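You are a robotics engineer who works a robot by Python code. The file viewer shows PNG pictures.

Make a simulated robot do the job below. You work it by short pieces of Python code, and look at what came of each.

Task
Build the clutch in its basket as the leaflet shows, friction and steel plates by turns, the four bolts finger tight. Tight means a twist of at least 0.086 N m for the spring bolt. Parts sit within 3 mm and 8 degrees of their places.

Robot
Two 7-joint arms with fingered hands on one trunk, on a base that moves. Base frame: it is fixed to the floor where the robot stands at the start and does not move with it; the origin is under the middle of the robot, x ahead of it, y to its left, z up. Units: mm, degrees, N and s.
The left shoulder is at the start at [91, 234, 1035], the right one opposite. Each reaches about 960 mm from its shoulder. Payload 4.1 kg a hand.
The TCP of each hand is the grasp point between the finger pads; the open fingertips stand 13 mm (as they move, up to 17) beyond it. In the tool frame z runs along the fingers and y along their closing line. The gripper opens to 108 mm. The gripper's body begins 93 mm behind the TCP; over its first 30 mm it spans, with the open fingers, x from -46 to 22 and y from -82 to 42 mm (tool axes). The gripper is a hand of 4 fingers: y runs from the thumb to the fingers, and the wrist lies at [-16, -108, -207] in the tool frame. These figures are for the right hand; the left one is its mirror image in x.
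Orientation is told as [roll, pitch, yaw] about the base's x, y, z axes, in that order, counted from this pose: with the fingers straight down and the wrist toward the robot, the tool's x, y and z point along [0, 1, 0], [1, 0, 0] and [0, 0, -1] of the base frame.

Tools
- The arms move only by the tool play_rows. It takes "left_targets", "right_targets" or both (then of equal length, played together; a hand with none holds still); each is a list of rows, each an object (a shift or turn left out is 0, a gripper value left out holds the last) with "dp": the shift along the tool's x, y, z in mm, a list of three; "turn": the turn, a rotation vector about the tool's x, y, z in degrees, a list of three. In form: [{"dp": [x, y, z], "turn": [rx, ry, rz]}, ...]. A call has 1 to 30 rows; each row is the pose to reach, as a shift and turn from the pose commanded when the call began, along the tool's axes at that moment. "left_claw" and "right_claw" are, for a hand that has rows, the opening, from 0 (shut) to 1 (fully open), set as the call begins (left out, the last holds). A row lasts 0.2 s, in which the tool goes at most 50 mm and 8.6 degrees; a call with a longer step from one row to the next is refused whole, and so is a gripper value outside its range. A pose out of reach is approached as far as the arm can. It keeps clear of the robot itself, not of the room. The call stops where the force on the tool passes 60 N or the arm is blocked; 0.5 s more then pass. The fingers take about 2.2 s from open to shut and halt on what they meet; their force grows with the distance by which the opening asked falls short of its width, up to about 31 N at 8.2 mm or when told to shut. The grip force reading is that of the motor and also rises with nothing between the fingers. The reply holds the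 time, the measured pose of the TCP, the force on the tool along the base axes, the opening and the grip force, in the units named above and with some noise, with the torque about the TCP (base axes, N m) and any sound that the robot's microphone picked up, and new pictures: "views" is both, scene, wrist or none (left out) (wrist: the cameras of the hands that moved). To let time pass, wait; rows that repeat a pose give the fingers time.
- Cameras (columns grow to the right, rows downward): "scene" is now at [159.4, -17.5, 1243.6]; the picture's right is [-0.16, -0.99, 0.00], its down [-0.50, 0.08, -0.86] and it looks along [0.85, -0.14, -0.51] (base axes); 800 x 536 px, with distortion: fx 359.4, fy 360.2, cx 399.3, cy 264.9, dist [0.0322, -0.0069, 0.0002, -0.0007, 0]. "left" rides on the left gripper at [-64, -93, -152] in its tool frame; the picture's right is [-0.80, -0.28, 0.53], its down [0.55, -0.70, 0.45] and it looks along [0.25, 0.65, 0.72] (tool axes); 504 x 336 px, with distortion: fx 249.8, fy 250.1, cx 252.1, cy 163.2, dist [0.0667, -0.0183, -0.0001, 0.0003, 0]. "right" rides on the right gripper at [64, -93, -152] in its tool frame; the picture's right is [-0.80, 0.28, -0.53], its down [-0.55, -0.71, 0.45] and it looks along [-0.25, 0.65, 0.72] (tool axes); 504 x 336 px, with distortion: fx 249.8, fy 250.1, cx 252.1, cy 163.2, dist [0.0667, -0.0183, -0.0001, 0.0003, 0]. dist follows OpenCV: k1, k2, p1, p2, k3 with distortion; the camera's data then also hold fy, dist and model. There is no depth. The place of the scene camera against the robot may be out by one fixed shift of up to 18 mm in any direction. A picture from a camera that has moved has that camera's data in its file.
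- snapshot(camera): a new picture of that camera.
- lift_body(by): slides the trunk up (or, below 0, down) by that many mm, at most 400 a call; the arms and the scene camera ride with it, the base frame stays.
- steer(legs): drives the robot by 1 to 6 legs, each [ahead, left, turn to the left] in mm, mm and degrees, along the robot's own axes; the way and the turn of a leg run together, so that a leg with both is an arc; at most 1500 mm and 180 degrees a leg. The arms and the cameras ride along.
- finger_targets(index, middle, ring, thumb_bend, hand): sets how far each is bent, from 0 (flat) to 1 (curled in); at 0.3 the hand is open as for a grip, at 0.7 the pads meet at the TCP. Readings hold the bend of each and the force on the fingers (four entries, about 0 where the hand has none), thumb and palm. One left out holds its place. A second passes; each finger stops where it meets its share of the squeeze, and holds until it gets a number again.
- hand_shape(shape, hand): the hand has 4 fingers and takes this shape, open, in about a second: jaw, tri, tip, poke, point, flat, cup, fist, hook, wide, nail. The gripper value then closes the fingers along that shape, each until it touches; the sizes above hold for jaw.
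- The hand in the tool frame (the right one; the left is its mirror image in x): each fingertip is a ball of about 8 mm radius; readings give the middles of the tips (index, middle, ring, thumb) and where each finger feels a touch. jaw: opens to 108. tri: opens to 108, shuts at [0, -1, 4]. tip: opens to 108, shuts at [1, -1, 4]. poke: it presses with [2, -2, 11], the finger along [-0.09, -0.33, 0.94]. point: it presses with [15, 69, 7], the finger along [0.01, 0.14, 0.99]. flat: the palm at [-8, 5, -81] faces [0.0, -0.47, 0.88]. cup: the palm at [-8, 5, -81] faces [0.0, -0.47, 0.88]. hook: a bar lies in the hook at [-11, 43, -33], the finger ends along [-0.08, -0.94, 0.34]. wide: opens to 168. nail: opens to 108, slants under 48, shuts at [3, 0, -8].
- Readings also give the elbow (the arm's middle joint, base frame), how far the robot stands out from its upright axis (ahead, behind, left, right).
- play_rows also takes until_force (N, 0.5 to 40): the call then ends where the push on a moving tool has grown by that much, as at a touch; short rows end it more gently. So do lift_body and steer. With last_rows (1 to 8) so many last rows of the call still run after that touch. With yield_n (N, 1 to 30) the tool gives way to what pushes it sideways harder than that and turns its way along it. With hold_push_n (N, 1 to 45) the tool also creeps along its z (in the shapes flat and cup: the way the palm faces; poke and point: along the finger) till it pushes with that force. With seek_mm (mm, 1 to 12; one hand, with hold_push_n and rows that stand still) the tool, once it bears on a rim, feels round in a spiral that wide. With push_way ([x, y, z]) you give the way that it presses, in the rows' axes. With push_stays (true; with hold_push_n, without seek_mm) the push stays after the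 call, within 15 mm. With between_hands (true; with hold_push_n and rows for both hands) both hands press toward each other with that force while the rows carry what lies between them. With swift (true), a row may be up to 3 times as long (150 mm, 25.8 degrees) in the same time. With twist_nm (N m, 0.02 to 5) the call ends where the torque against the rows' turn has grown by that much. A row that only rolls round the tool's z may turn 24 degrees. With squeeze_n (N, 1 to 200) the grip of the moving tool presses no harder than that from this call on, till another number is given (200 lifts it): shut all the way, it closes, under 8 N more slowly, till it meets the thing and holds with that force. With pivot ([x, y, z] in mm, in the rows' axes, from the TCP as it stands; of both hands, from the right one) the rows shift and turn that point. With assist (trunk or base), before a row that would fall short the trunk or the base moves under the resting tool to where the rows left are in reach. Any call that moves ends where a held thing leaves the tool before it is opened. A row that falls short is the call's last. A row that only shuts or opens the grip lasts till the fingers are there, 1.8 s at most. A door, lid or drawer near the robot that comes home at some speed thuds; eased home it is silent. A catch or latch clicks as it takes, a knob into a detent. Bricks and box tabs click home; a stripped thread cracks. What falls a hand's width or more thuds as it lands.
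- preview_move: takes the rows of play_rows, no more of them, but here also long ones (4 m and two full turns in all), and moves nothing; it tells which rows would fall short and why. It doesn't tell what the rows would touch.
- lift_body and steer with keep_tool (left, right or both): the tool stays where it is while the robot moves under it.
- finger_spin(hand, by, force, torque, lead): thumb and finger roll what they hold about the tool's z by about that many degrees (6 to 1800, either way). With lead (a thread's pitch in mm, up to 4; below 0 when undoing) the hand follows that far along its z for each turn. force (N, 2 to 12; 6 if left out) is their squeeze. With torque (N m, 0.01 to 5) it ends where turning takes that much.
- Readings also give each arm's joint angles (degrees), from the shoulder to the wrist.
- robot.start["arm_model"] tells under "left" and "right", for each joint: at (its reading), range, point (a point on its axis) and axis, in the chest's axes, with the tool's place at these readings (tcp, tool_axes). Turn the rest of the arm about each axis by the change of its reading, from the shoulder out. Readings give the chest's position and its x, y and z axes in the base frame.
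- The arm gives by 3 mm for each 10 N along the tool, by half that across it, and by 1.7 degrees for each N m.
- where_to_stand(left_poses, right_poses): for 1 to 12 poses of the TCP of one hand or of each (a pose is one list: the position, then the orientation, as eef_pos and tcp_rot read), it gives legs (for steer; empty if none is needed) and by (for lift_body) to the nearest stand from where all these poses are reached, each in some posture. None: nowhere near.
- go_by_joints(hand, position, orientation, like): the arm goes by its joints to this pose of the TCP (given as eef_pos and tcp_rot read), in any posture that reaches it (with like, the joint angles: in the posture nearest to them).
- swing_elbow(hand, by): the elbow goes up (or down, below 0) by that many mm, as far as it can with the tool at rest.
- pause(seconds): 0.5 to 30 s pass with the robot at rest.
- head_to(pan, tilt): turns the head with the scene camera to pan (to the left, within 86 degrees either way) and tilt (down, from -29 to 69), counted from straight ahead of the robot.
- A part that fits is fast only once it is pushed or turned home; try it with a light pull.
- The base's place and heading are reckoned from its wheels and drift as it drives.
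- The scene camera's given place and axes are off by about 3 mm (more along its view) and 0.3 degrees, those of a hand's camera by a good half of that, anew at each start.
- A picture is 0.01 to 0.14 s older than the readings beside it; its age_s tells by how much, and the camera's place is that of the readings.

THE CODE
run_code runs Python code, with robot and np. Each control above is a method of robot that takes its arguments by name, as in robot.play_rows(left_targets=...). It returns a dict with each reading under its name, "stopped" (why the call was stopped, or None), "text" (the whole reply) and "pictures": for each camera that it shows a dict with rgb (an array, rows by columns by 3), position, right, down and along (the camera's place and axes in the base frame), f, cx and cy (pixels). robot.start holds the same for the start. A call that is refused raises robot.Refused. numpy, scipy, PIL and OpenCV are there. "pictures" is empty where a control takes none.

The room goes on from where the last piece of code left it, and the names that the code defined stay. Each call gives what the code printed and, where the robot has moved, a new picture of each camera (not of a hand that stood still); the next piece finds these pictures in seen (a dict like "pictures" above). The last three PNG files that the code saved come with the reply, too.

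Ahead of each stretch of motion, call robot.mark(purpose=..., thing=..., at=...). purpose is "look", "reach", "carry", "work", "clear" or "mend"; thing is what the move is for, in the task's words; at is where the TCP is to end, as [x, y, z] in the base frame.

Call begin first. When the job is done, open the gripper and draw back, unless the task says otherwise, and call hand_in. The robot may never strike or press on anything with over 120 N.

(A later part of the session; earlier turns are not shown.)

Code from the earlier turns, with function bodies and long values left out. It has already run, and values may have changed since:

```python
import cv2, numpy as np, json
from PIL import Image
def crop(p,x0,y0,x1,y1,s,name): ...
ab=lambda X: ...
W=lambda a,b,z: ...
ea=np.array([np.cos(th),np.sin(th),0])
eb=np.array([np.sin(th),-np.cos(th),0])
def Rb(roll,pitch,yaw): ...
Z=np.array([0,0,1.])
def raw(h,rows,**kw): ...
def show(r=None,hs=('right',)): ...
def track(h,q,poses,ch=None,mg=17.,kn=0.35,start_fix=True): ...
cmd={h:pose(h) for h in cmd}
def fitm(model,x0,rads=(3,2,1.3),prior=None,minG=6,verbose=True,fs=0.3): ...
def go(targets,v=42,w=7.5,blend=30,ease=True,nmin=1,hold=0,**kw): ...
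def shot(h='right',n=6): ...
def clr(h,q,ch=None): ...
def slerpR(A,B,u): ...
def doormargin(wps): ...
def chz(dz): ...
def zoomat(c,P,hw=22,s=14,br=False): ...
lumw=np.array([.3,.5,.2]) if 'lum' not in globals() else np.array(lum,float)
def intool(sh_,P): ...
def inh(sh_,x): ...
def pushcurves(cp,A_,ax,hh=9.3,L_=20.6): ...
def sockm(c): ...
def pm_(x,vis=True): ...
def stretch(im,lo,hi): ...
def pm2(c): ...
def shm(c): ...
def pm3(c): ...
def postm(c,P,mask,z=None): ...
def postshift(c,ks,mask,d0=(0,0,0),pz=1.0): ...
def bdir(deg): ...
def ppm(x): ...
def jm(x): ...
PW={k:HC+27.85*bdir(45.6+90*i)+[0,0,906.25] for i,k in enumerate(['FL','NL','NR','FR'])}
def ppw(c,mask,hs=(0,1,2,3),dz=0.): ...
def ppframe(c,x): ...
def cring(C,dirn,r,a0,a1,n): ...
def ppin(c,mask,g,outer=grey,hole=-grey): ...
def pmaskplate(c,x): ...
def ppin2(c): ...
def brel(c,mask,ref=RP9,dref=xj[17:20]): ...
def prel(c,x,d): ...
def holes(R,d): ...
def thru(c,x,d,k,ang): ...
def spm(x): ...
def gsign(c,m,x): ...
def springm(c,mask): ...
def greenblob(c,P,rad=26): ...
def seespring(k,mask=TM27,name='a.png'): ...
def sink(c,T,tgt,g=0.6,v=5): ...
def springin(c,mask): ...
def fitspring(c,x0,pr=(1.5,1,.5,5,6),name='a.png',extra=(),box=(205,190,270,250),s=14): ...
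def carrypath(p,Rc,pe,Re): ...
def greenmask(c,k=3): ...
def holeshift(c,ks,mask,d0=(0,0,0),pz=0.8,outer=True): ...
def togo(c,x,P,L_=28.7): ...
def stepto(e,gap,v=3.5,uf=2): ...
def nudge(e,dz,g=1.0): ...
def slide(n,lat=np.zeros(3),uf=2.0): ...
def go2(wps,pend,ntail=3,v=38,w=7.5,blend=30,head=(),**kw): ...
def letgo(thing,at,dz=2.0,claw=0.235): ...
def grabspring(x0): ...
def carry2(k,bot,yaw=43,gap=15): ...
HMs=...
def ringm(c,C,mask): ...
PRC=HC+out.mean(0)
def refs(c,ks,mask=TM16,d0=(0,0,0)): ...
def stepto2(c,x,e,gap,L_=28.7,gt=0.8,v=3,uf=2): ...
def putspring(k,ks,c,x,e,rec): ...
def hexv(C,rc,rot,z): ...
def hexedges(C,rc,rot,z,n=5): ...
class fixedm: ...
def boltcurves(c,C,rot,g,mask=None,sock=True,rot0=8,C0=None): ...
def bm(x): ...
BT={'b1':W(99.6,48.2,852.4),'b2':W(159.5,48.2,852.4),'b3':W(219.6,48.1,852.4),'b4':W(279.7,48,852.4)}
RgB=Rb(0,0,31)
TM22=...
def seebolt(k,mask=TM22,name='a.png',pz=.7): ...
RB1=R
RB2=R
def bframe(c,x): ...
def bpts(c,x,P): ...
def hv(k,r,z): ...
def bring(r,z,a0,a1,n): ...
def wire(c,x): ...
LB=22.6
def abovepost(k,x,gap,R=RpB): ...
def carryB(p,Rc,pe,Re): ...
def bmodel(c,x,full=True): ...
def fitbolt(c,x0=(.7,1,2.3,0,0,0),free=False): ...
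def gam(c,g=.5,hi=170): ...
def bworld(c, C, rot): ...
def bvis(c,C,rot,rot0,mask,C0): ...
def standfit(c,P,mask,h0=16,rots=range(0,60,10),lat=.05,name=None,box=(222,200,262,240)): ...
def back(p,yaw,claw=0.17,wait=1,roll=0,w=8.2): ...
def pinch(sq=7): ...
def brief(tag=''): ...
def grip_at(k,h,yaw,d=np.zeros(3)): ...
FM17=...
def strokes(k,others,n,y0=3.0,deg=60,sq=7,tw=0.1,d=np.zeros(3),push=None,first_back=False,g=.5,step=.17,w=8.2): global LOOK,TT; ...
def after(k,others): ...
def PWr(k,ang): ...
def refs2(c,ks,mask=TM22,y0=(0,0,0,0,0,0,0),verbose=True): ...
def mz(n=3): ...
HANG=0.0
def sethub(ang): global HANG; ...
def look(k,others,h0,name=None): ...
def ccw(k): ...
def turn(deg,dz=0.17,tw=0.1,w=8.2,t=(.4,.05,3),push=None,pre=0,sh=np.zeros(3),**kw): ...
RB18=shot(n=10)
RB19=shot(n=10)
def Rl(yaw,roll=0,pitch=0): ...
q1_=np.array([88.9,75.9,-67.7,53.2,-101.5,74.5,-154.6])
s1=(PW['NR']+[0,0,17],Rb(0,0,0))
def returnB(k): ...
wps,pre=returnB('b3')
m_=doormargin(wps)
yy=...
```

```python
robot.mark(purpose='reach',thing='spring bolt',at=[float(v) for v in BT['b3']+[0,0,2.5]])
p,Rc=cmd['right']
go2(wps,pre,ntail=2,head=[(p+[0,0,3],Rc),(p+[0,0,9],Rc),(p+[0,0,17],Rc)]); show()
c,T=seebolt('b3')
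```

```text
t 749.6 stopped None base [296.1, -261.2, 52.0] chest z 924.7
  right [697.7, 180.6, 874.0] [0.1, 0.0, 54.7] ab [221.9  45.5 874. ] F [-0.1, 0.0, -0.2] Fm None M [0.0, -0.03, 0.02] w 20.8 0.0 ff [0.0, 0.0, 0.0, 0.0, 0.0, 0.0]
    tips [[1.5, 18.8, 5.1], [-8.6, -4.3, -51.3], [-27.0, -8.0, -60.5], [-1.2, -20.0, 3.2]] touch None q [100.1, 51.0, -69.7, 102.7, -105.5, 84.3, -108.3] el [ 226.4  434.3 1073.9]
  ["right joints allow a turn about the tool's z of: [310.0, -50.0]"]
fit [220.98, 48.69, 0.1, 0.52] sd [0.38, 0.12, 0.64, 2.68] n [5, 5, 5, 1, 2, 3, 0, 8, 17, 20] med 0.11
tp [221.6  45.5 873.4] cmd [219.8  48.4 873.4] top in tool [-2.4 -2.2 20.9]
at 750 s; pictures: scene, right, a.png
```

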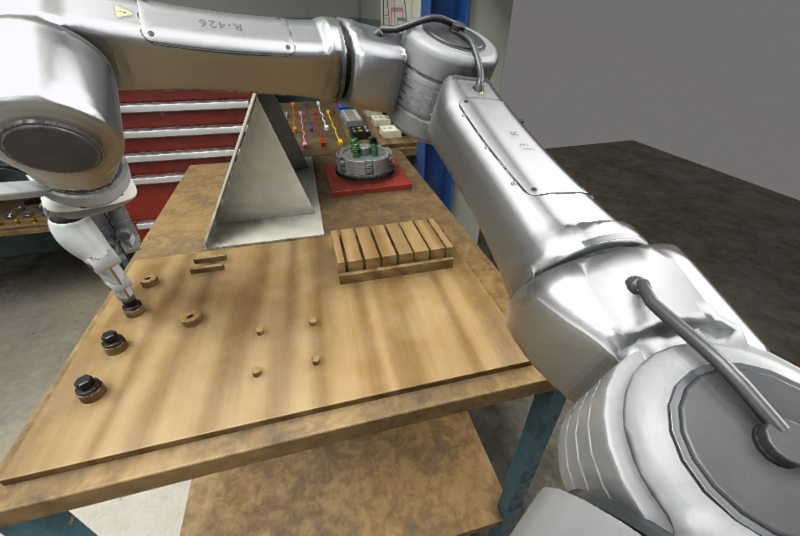

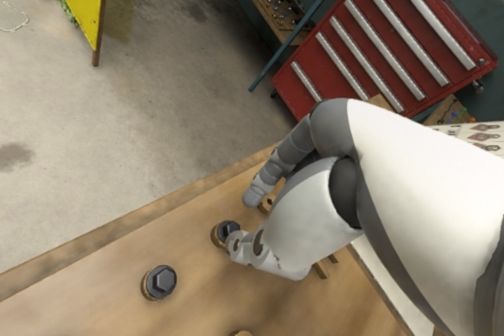

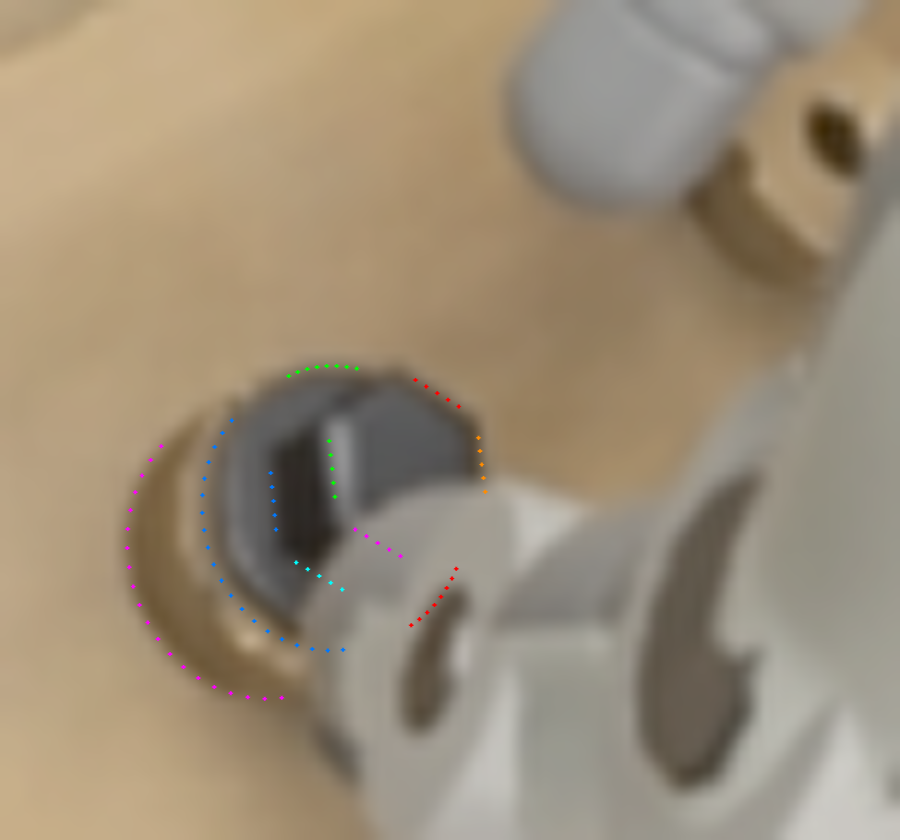

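```python
sink(c,T,[0.5,0,2.3],g=0.8); c,T=seebolt('b3'); RB21=c
```

```text
None [0.0, 0.0, 0.0, 0.1, 0.1, 0.0]
fit [219.24, 48.35, 0.02, 1.23] sd [0.39, 0.1, 0.59, 2.51] n [5, 5, 5, 5, 5, 5, 7, 8, 18, 18] med 0.1
tp [220.9  51.  853.6] cmd [219.8  51.5 854.8] top in tool [ 3.1 -0.   1.2]
at 751 s; pictures: scene, right, a.png
```

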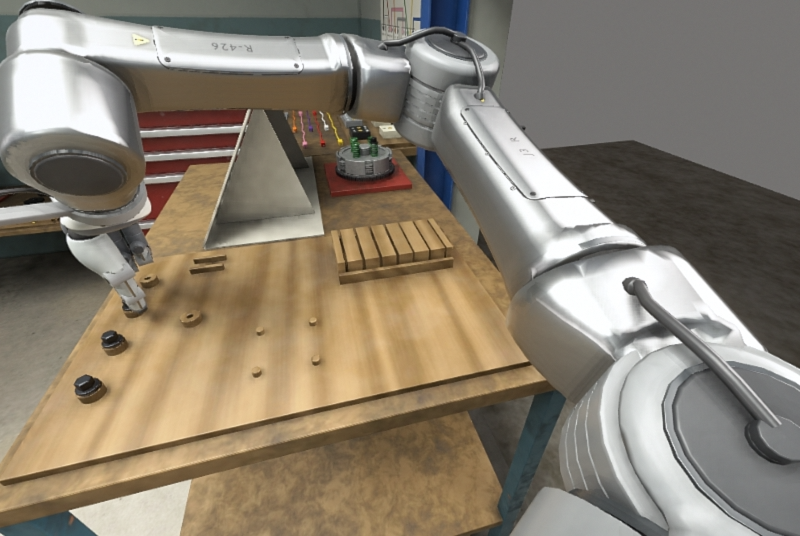

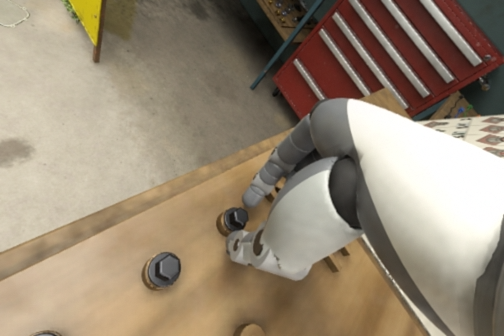

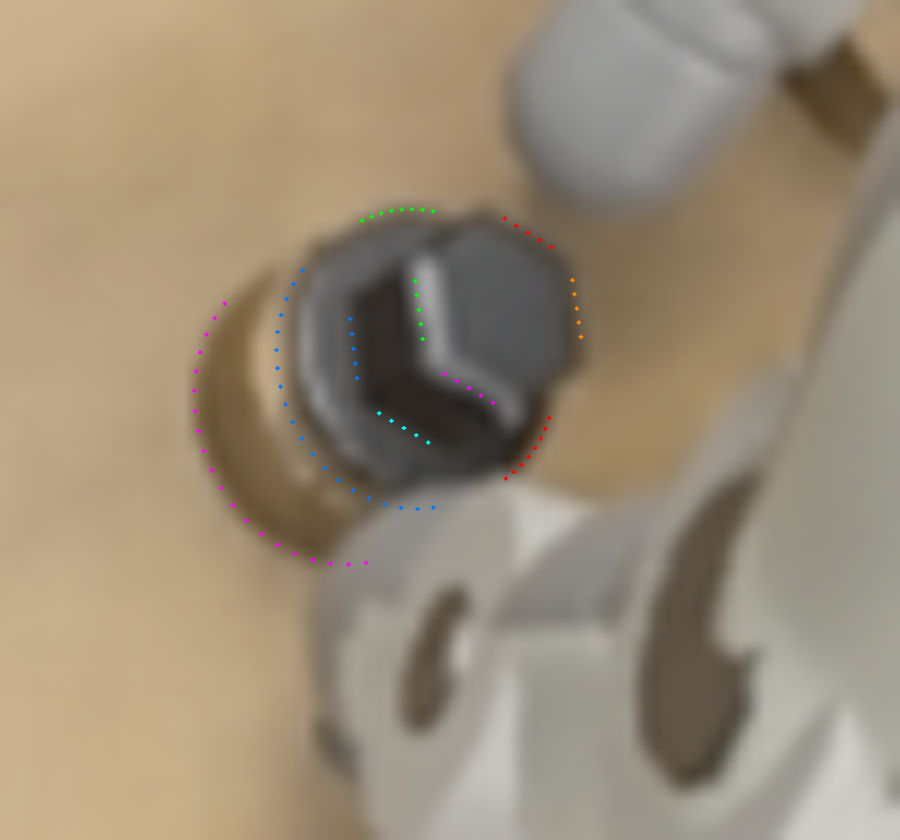

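```python
p,Rc=cmd['right']; e=c['tR']@(intool(c,T)-[.5,0,2.2])*[.85,.85,.7]
go({'right':[(p+e,Rc)]},v=1.5,ease=False,blend=0,nmin=2)
c,T=seebolt('b3'); t=intool(c,T)
if abs(t[0]-.5)<1.1 and abs(t[1])<1.5 and 1.0<t[2]<3.0:
    T_OPEN=t; pinch(6); brief('pinch'); RB22=shot(n=10); x22,_=fitbolt(RB22); crop(gam(RB22,.7),200,190,275,260,12,name='b.png')
```

```text
fit [219.78, 47.98, 0.09, 1.04] sd [0.41, 0.11, 0.62, 2.58] n [5, 5, 5, 5, 5, 5, 3, 8, 15, 16] med 0.1
tp [219.8  48.1 855.5] cmd [218.7  49.6 855.5] top in tool [0.1 0.1 3. ]
at 753 s; pictures: scene, a.png
```

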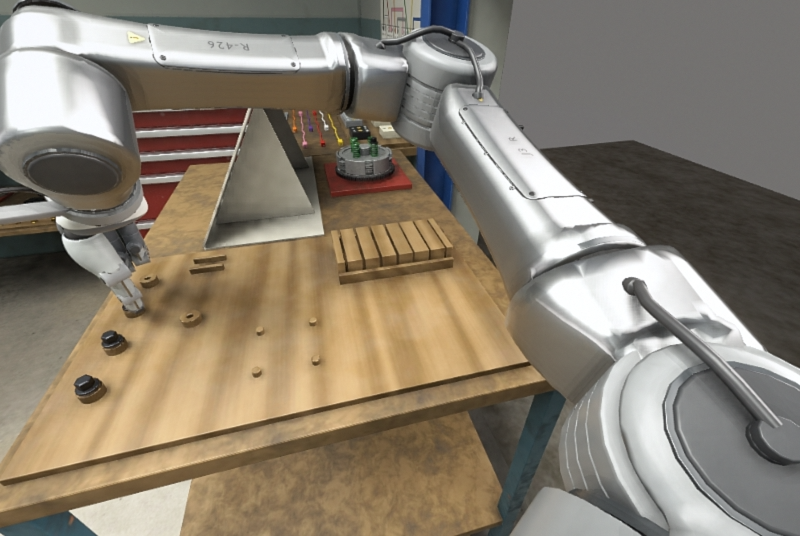

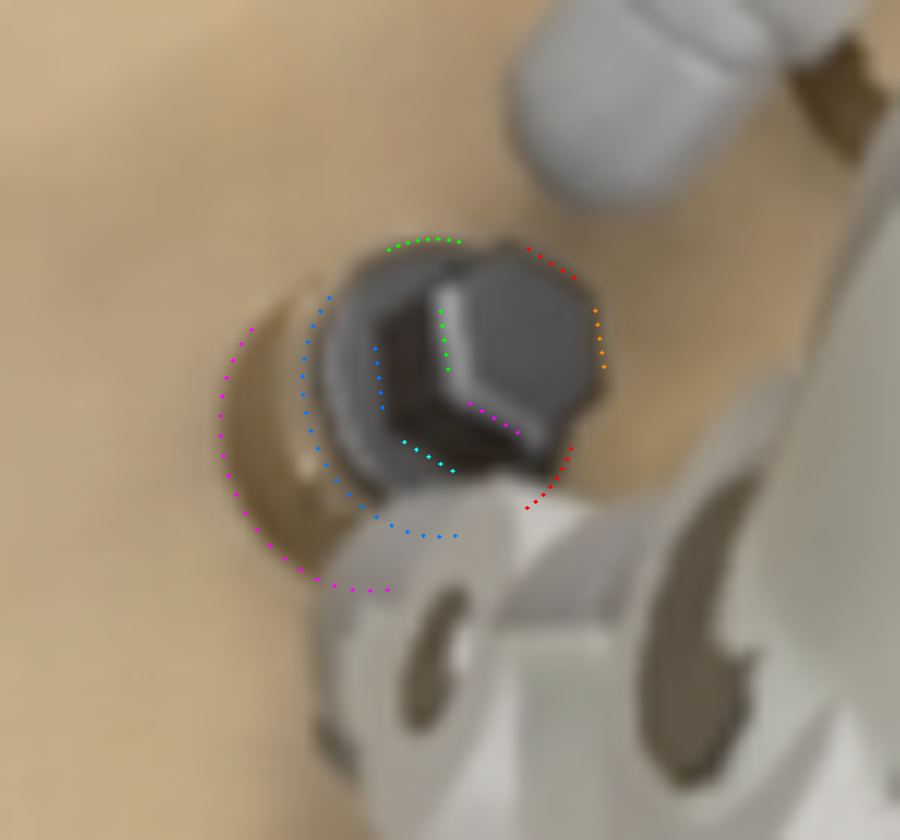

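```python
raw('right',[{'dp':[.15,0,.8]},{'dp':[.15,0,.8]},{'dp':[.15,0,.8]},{'dp':[.15,0,.8]}],right_claw=0.0,squeeze_n=6); brief('pinch')
RB22=shot(n=10); x22,_=fitbolt(RB22); print(ab(RB22['tp']))
Image.fromarray(np.hstack([crop(gam(RB2,.7),200,190,275,260,9),crop(gam(RB22,.7),200,190,275,260,9)])).save('b.png')
```

```text
pinch t 754.6 [219.2  47.8 855.8] yaw 31.0 F [0.4, 0.4, 0.0] [0.16, 0.04, 0.08] M [0.01, 0.02, 0.01] w 9.1 ff 5.5 5.5 touch [[1.0, 5.3, 4.6], [0.1, -7.6, 2.6]]  []
fit [-0.01, 0.56, 2.28, 0.03, 0.01, -0.11] sd [0.19, 0.28, 0.3, 0.4, 0.39, 1.84] n [8, 10, 5, 4, 5, 5] med 0.22
bolt [-0.1 -0.6  2.2  0.   0.  -0.1]
[219.4  48.1 855.6]
at 755 s; pictures: scene, right, b.png
```

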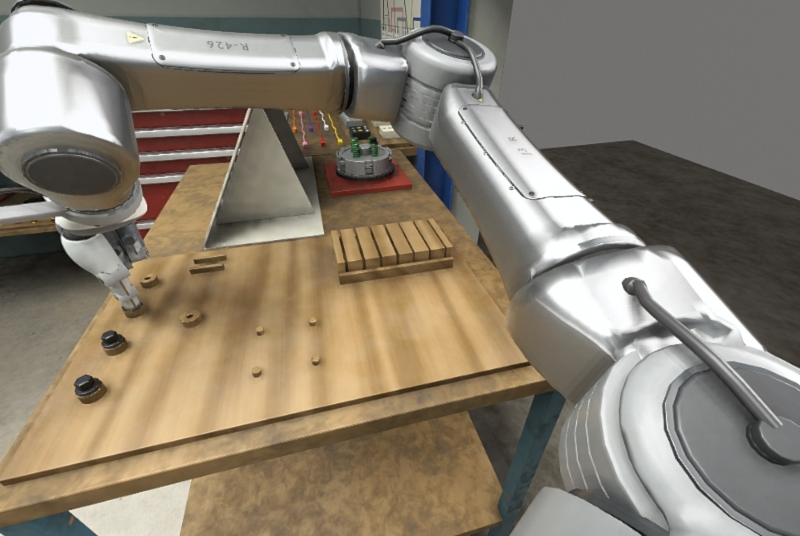

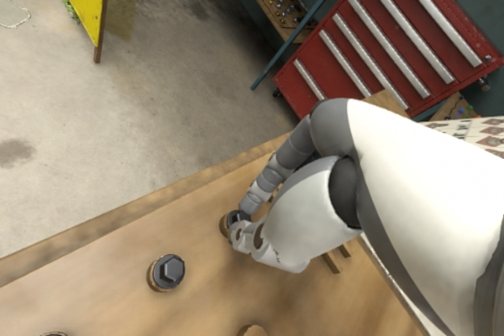

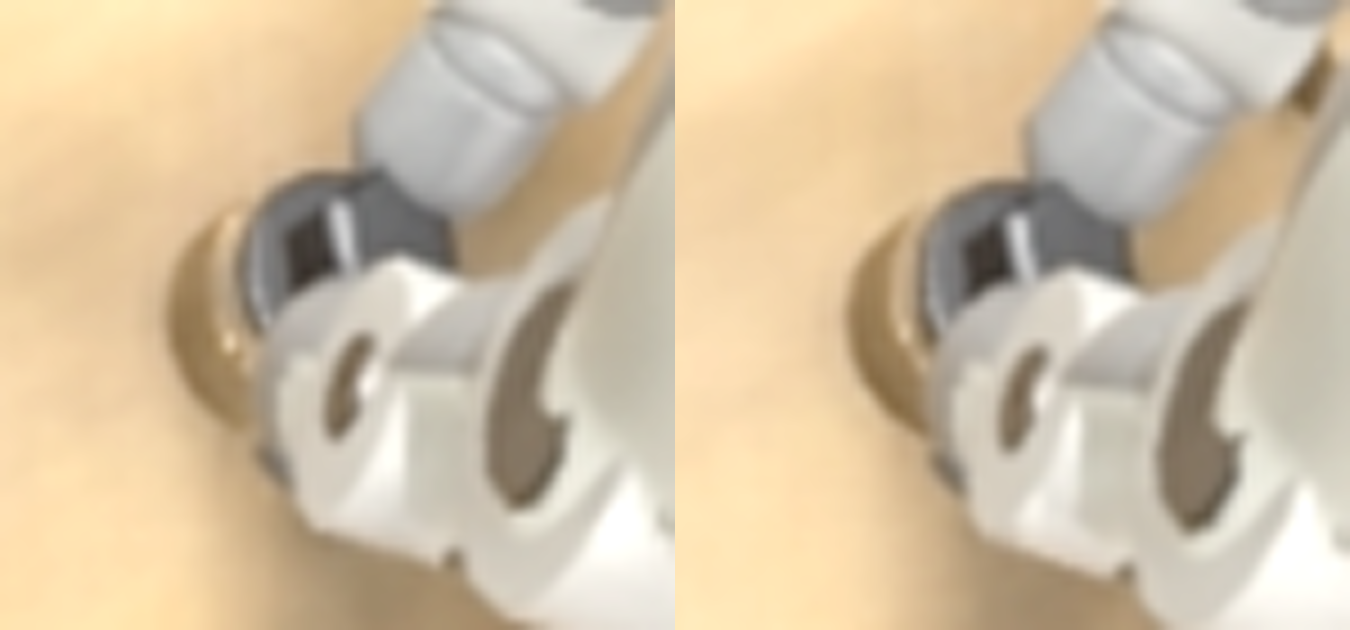

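```python
robot.mark(purpose='mend',thing='spring bolt',at=[float(v) for v in BT['b3']+[0,0,2]])
raw('right',[{'dp':[0,0,0]},{'dp':[.1,0,.6]},{'dp':[.2,0,1.1]}],right_claw=0.15)
c,T=seebolt('b3',mask=FM17); t=intool(c,T)
if abs(t[0]-.5)<1.2 and abs(t[1])<1.5 and 0.6<t[2]<2.6:
    T_OPEN=t; pinch(6); brief('pinch'); RB22=shot(n=10); x22,_=fitbolt(RB22); crop(gam(RB22,.7),200,190,275,260,12,name='b.png')
```

```text
fit [220.25, 49.0, -0.33, 0.65] sd [0.43, 0.15, 0.64, 2.69] n [5, 5, 5, 2, 0, 5, 0, 8, 12, 16] med 0.2
tp [220.3  48.5 854.4] cmd [218.5  49.3 853.6] top in tool [-0.4 -0.3  2.3]
pinch t 757.6 [220.2  48.3 854.9] yaw 31.0 F [-0.1, -0.2, -0.2] [0.02, 0.21, 0.21] M [0.0, 0.02, 0.04] w 7.0 ff 6.0 5.9 touch [[1.4, 5.2, 4.6], [0.0, -6.6, 2.3]]  []
fit [0.06, 0.23, 2.28, 0.04, 0.04, -0.25] sd [0.18, 0.31, 0.3, 0.4, 0.4, 1.85] n [9, 10, 5, 4, 5, 5] med 0.3
bolt [-0.1 -0.9  2.2  0.   0.  -0.2]
at 758 s; pictures: scene, a.png, b.png
```

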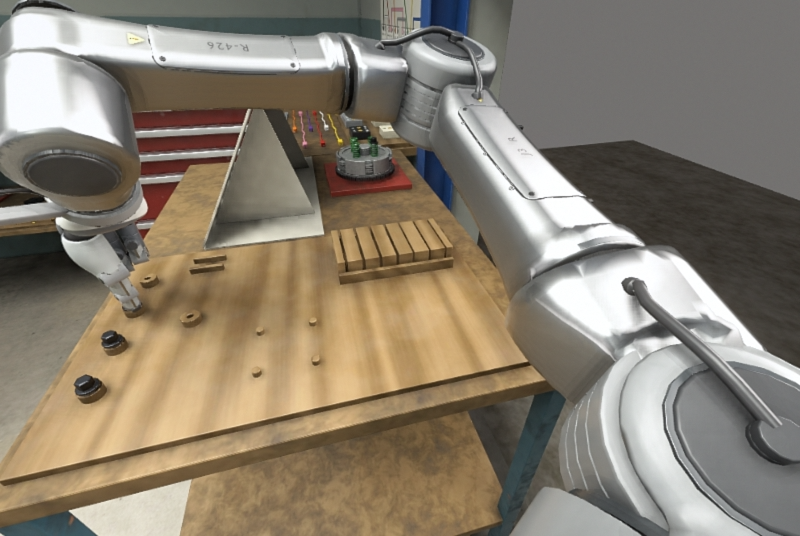

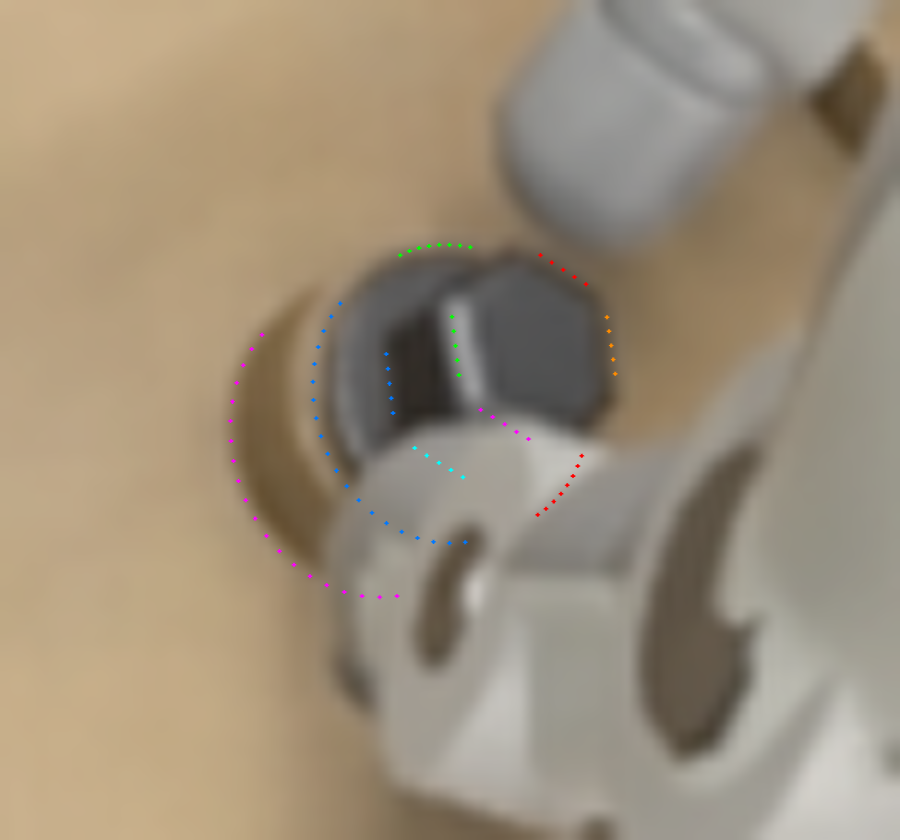

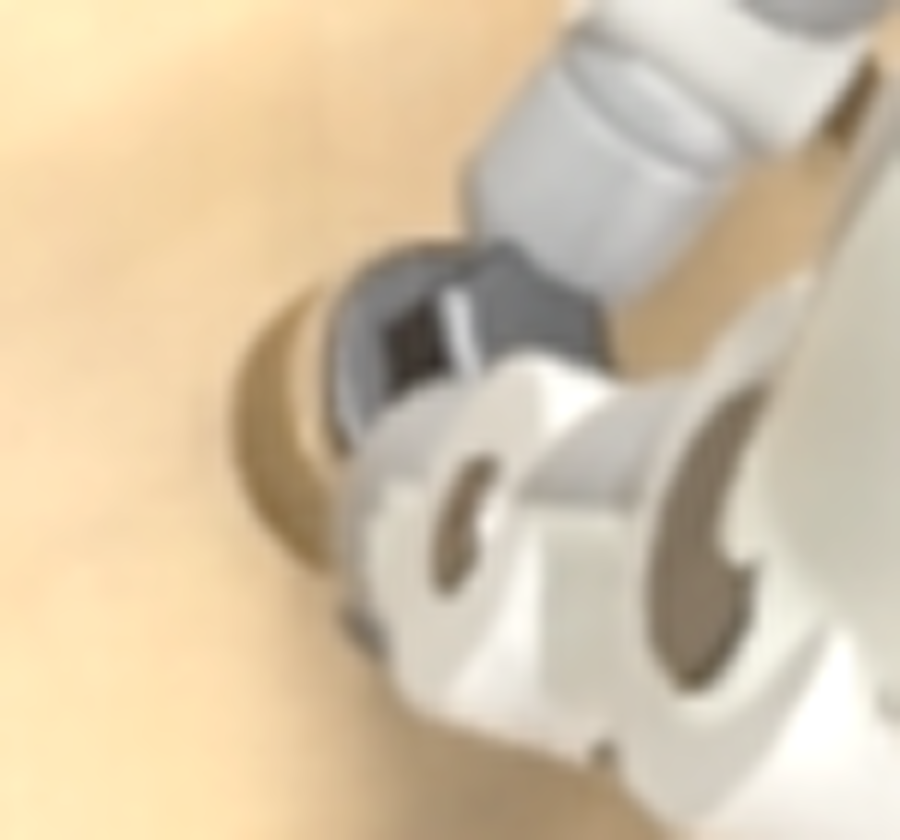

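```python
xb=np.array([-.1,-.7,2.3,0,0,0]); RpB=Rb(0,0,2)
pe=abovepost('FL',xb,13,RpB)+0.5*eb
p,Rc=cmd['right']; head=[(p+[0,0,z],Rc) for z in (1.5,4.5,9,16,26)]
wps=[(p+[0,0,50]+6*eb,Rc)]+carryB(p,Rc,pe+[0,0,6],RpB); m_=doormargin(wps)
if m_['leaf']>=15 and m_['door']>=15:
    robot.mark(purpose='carry',thing='spring bolt',at=[float(v) for v in pe-[0,0,19]])
    go2(wps,pe,ntail=2,head=head,v=42); show()
    RB23=shot(n=12); yy,m=refs2(RB23,['FL','NL']); xb,_=fitbolt(RB23); fitbolt(RB23,free=True)
    overlay(gam(RB23,.8),wire(RB23,xb)[4:]+[q[1] for q in m(yy)],box=(150,170,290,335),s=6,name='a.png')
    crop(gam(RB23,.7),195,195,260,260,15,name='b.png')
```

```text
worst {'leaf': 46, 'rack': 136, 'door': 41, 'post': 113, 'bench': 74} err 0.1 dq 5.1 end q [  95.1   63.5  -69.5   31.  -100.6   73.7 -166.3] el [ 224.2  521.6 1058.8]
t 763.8 stopped None base [296.1, -261.2, 52.0] chest z 922.9
  right [1205.0, 37.3, 945.1] [0.1, -0.2, 25.6] ab [627.  382.7 945.1] F [-0.4, 0.0, -1.0] Fm None M [-0.04, 0.02, -0.06] w 7.5 5.7 ff [5.7, 0.0, 0.0, 0.0, 5.7, 0.0]
    tips [[1.4, 10.1, 4.3], [-8.5, -2.7, -63.9], [-27.0, -4.6, -70.7], [-0.6, -13.6, 3.5]] touch [[0.7, 6.5, 4.4], None, None, [0.1, -6.2, 2.6]] q [94.3, 64.7, -68.6, 33.8, -101.5, 73.7, -164.2] el [ 224.   530.2 1058.1]
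  ["right joints allow a turn about the tool's z of: [40.0, 0.0]"]
fit [0.14, 0.47, 0.14, -0.46, 0.23, -0.03, 0.02] sd [0.26, 0.14, 0.51, 0.32, 0.24, 0.2, 0.48] n [24, 24, 29, 25] med 0.1
fit [-0.08, 0.58, 2.28, 0.03, 0.04, 0.14] sd [0.17, 0.29, 0.3, 0.4, 0.4, 1.83] n [10, 6, 5, 4, 5, 5] med 0.16
bolt [-0.2 -0.6  2.2  0.   0.   0.1]
fit [-0.23, 0.57, 2.28, 1.84, 1.96, 0.52] sd [0.29, 0.51, 0.3, 3.84, 2.32, 3.74] n [10, 8, 5, 5, 5, 5] med 0.16
bolt [-0.3 -0.6  2.2  1.8  2.   0.5]
at 764 s; pictures: scene, right, a.png, b.png
```

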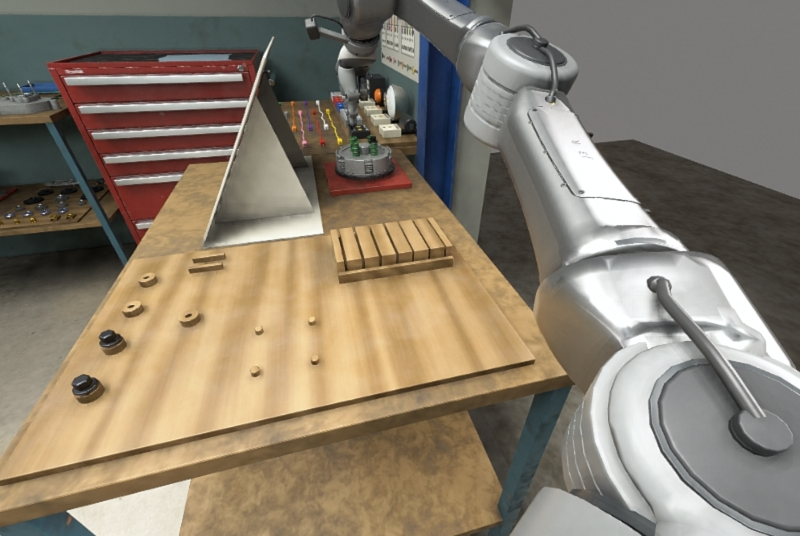

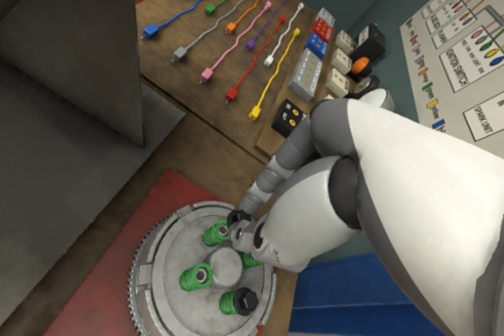

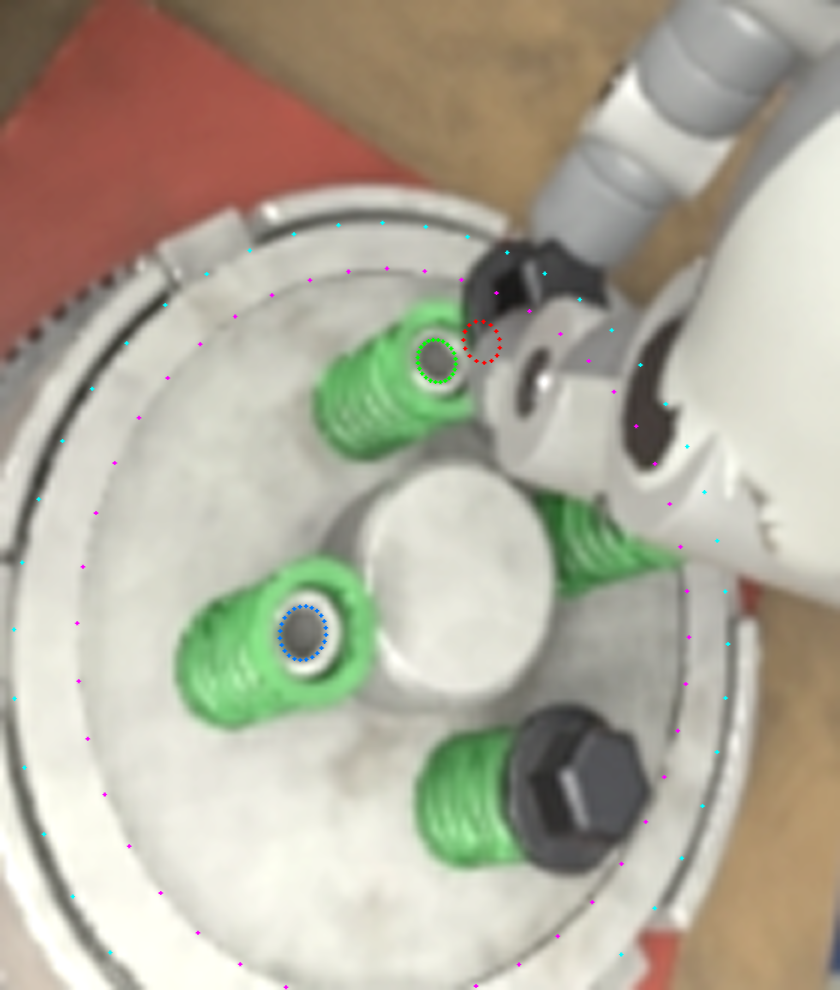

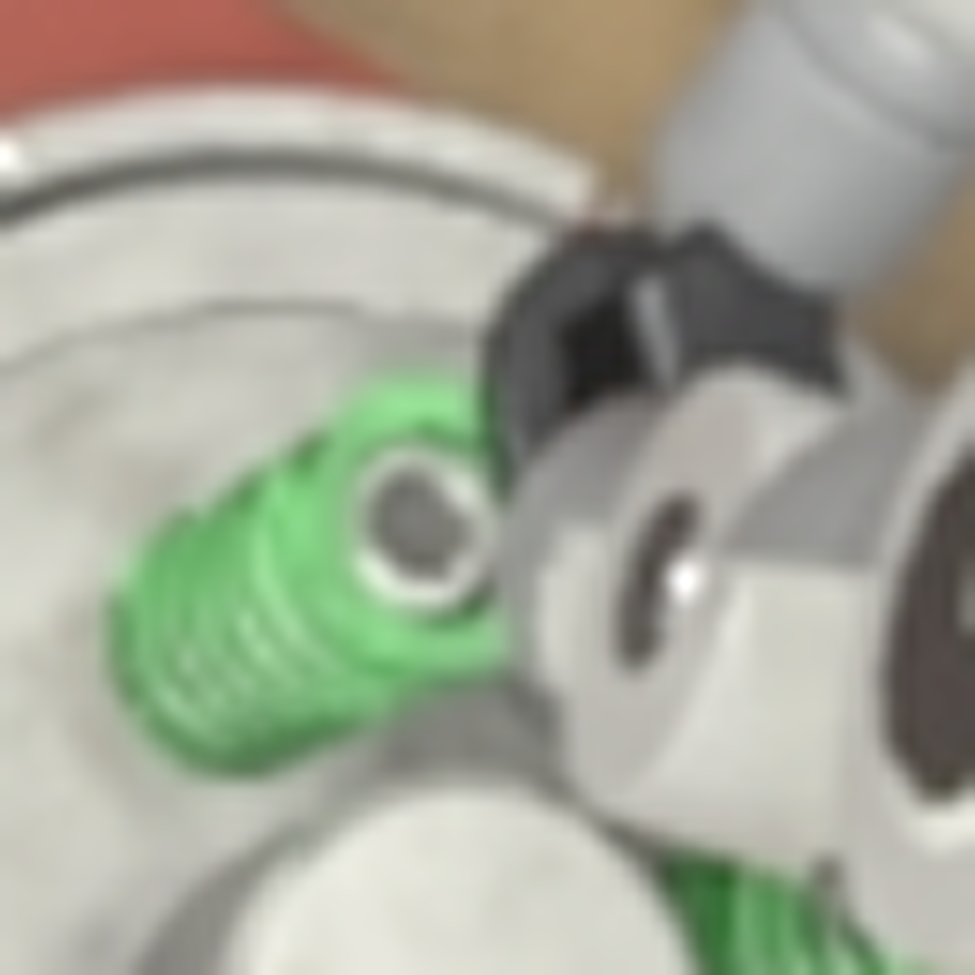

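```python
sethub(yy[3]); dd=yy[:3]
e=togo(RB23,xb,PW['FL']+dd,LB)
stepto(e*[.7,.7,1],2.6); RB24=shot(n=12); xb,_=fitbolt(RB24); dd,m=refs(RB24,['NL'],mask=TM22); e=togo(RB24,xb,PW['FL']+dd,LB)
overlay(gam(RB24,.8),wire(RB24,xb)[4:]+[circ(PW[k]+dd,3.0,24) for k in PW],box=(195,195,260,260),s=15,name='a.png');
```

```text
to go a,b,z [  0.9  -0.5 -13.6]
None [1.3, 0.0, 0.1]
fit [-0.07, 0.43, 2.27, 0.04, 0.03, 0.3] sd [0.18, 0.33, 0.3, 0.4, 0.4, 1.87] n [10, 6, 5, 4, 5, 5] med 0.27
bolt [-0.2 -0.7  2.2  0.   0.   0.3]
fit [0.47, 0.46, -0.33] sd [0.14, 0.11, 0.35] n [24, 28, 24] med 0.11
to go a,b,z [ 0.5 -0.2 -2.4]
at 765 s; pictures: scene, right, a.png
```

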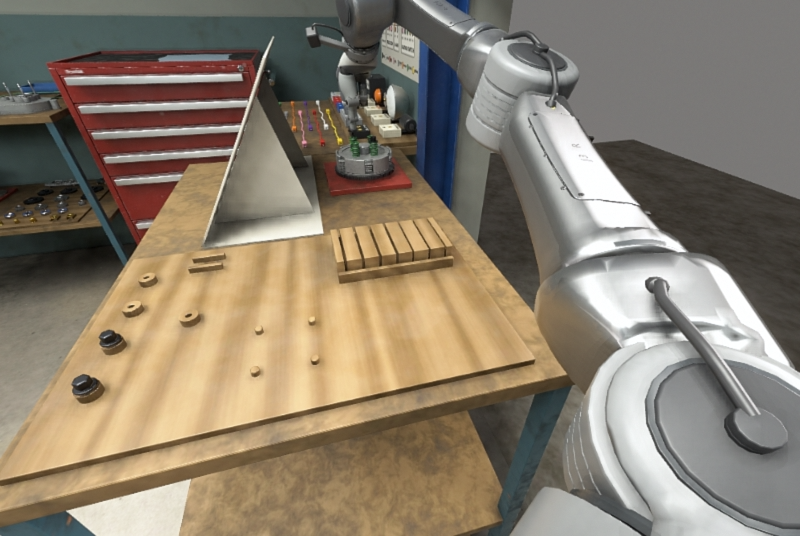

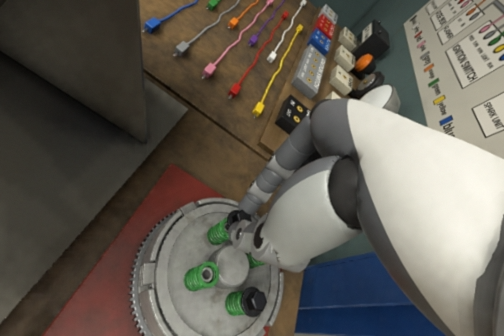

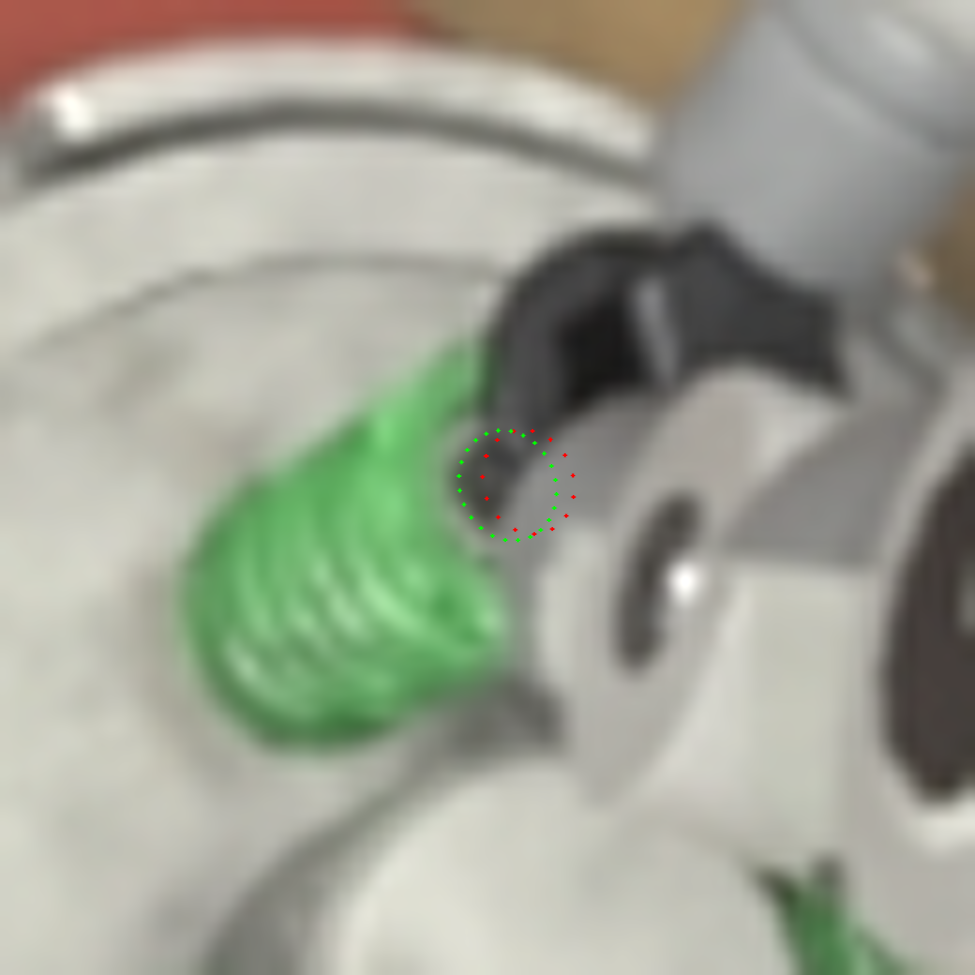

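```python
def insert(lat,n=10.5,uf=2.0):
    p,Rc=cmd['right']; zs=[.4,1.2,2.2,3.3,4.5,5.8,7.2,8.6,10,11.5,13]; zs=[z for z in zs if z<=n+1.1]
    raw('right',[{'dp':[float(v) for v in Rc.T@(lat-Z*z)]} for z in zs],until_force=uf); brief('insert')
def checkin(k,others,name='a.png'):
    c=shot(n=12); xb,_=fitbolt(c); dd,m=refs(c,others,mask=TM22); e=togo(c,xb,PW[k]+dd,LB)
    overlay(gam(c,.8),wire(c,xb)[4:]+[circ(PW[k]+dd,3.0,24)],box=(195,195,260,260),s=15,name=name); return c,xb,dd,e
insert(0.8*ea+0.0*eb); RB25,xb,dd,e=checkin('FL',['NL'])
```

```text
insert t 767.7 [628.7 383.1 924.2] yaw 1.6 F [0.4, 0.3, 1.6] None M [0.0, -0.02, -0.02] w 7.6 ff 6.2 6.3 touch [[1.0, 5.9, 5.9], [0.4, -6.8, 2.8]] stopped in row 10 (right hand): the force on the tool changed by as much as was asked; the commanded pose now lies on the row's line, as far along as the tool got []
fit [-0.04, 1.01, 2.29, 0.03, 0.01, -0.05] sd [0.18, 0.29, 0.3, 0.4, 0.39, 1.85] n [9, 7, 5, 4, 5, 5] med 0.19
bolt [-0.2 -0.2  2.2  0.   0.  -0.1]
fit [0.42, 0.59, 0.04] sd [0.14, 0.12, 0.36] n [24, 26, 23] med 0.2
to go a,b,z [-0.7 -0.8  7. ]
at 768 s; pictures: scene, right, a.png
```

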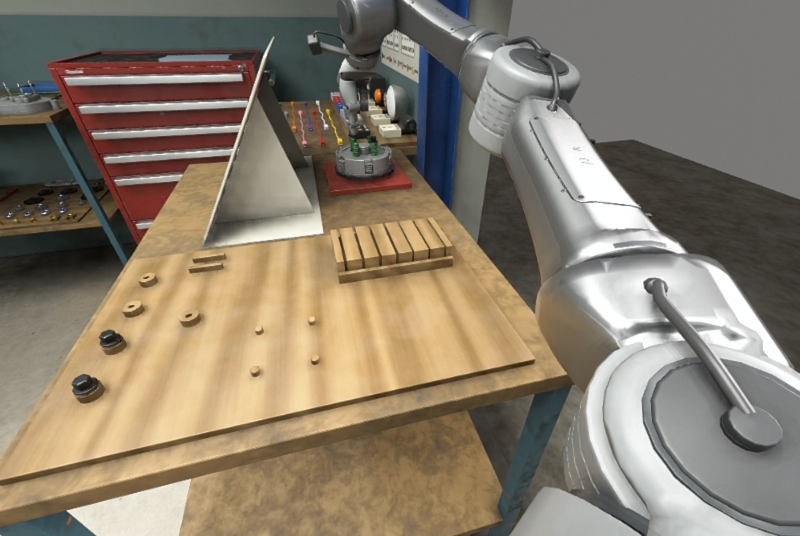

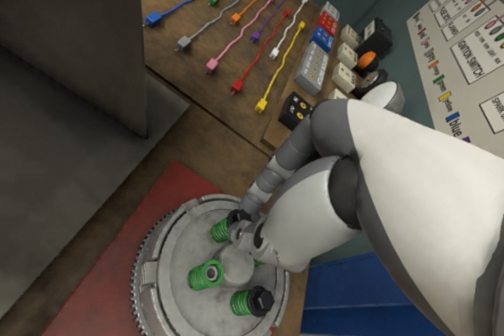

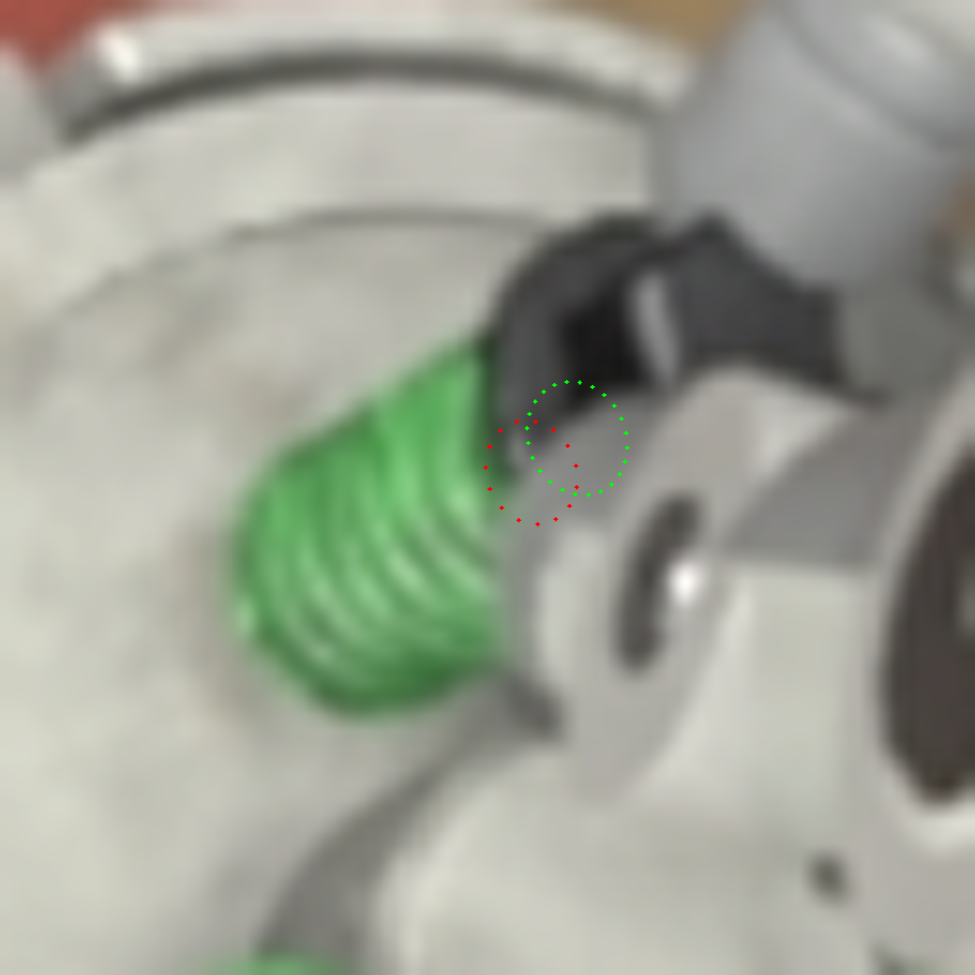

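```python
yy23,_=refs2(RB23,['FL','NL'])
P=PWr('NR',yy23[3])+yy23[:3]
yN=standfit(RB23,P,None,h0=13.3,rots=(5,20,35,50),name='a.png',box=tuple(zoomat(RB23,P+[0,0,8],hw=20)))
yN2=standfit(RB23,P,None,h0=13.3,rots=(5,20,35,50),lat=1)
SEAT={'NR':(float(yN[0]),float(yN[1])-HANG)}; print(SEAT)
def refs3(c,ks,mask=TM22,y0=(0,0,0,0,0,0,0),verbose=False,bolts=None):
    gm=greenmask(c)|HMs|mask; bolts=list(SEAT) if bolts is None else bolts
    for b in SEAT:   # keep rim samples away from bolts
        u,v=proj(c,PW[b]+[0,0,8])[0]; yy_,xx_=np.ogrid[:336,:504]; gm=gm|((xx_-u)**2+(yy_-v)**2<17**2)
    def m(y):
        o=[(c,circ(PWr(k,y[3])+y[:3],3.0,24),-lumw,mask) for k in ks]+[(c,q[1][::2],q[2],q[3]) for q in ringm(c,PRC+y[:3]+y[4]*ea+y[5]*eb+y[6]*Z,gm)]
        for b in bolts: o+=bvis(c,PWr(b,y[3])+y[:3]+[0,0,SEAT[b][0]],SEAT[b][1]+HANG+y[3],SEAT[b][1]+HANG,mask|HMs,PW[b])
        return o
    return fitm(m,y0,rads=(3,2,1.3,1.0),minG=2.5,prior=[4,4,1.0,4,.5,.5,.3],verbose=verbose),m
for c_ in (RB23,RB24,RB25): yy,m=refs3(c_,['NL'],verbose=True)
overlay(gam(RB25,.8),[q[1] for q in m(yy)],box=(150,190,290,335),s=6,name='b.png');
```

```text
fit [0.14, 0.46, 0.15, -0.02, 0.24, -0.03, 0.01] sd [0.27, 0.14, 0.51, 0.32, 0.24, 0.2, 0.48] n [24, 24, 29, 25] med 0.1
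fit [13.93, 44.16, 0.0, 0.0] sd [0.24, 4.28, 0.05, 0.05] n [5, 5, 5, 5, 5, 5, 4, 8, 8] med 0.25
fit [13.07, 43.93, 0.27, 0.45] sd [1.29, 4.42, 0.4, 0.68] n [5, 5, 5, 5, 5, 5, 4, 8, 8] med 0.28
{'NR': (13.930123422872548, np.float64(47.18799278388262))}
fit [0.16, 0.42, 0.03, -0.02, 0.26, -0.06, 0.04] sd [0.19, 0.16, 0.39, 0.28, 0.16, 0.19, 0.27] n [24, 26, 25, 5, 5, 5, 5, 5, 5, 8, 8] med 0.11
fit [0.35, 0.36, -0.4, -0.09, 0.26, -0.07, 0.06] sd [0.19, 0.16, 0.37, 0.26, 0.16, 0.19, 0.27] n [24, 25, 24, 5, 5, 5, 5, 5, 5, 8, 8] med 0.11
fit [0.24, 0.41, -0.09, 0.37, 0.33, -0.13, 0.11] sd [0.19, 0.15, 0.36, 0.26, 0.16, 0.19, 0.27] n [24, 24, 23, 5, 5, 5, 5, 5, 5, 8, 8] med 0.11
at 768 s; pictures: a.png, b.png
```

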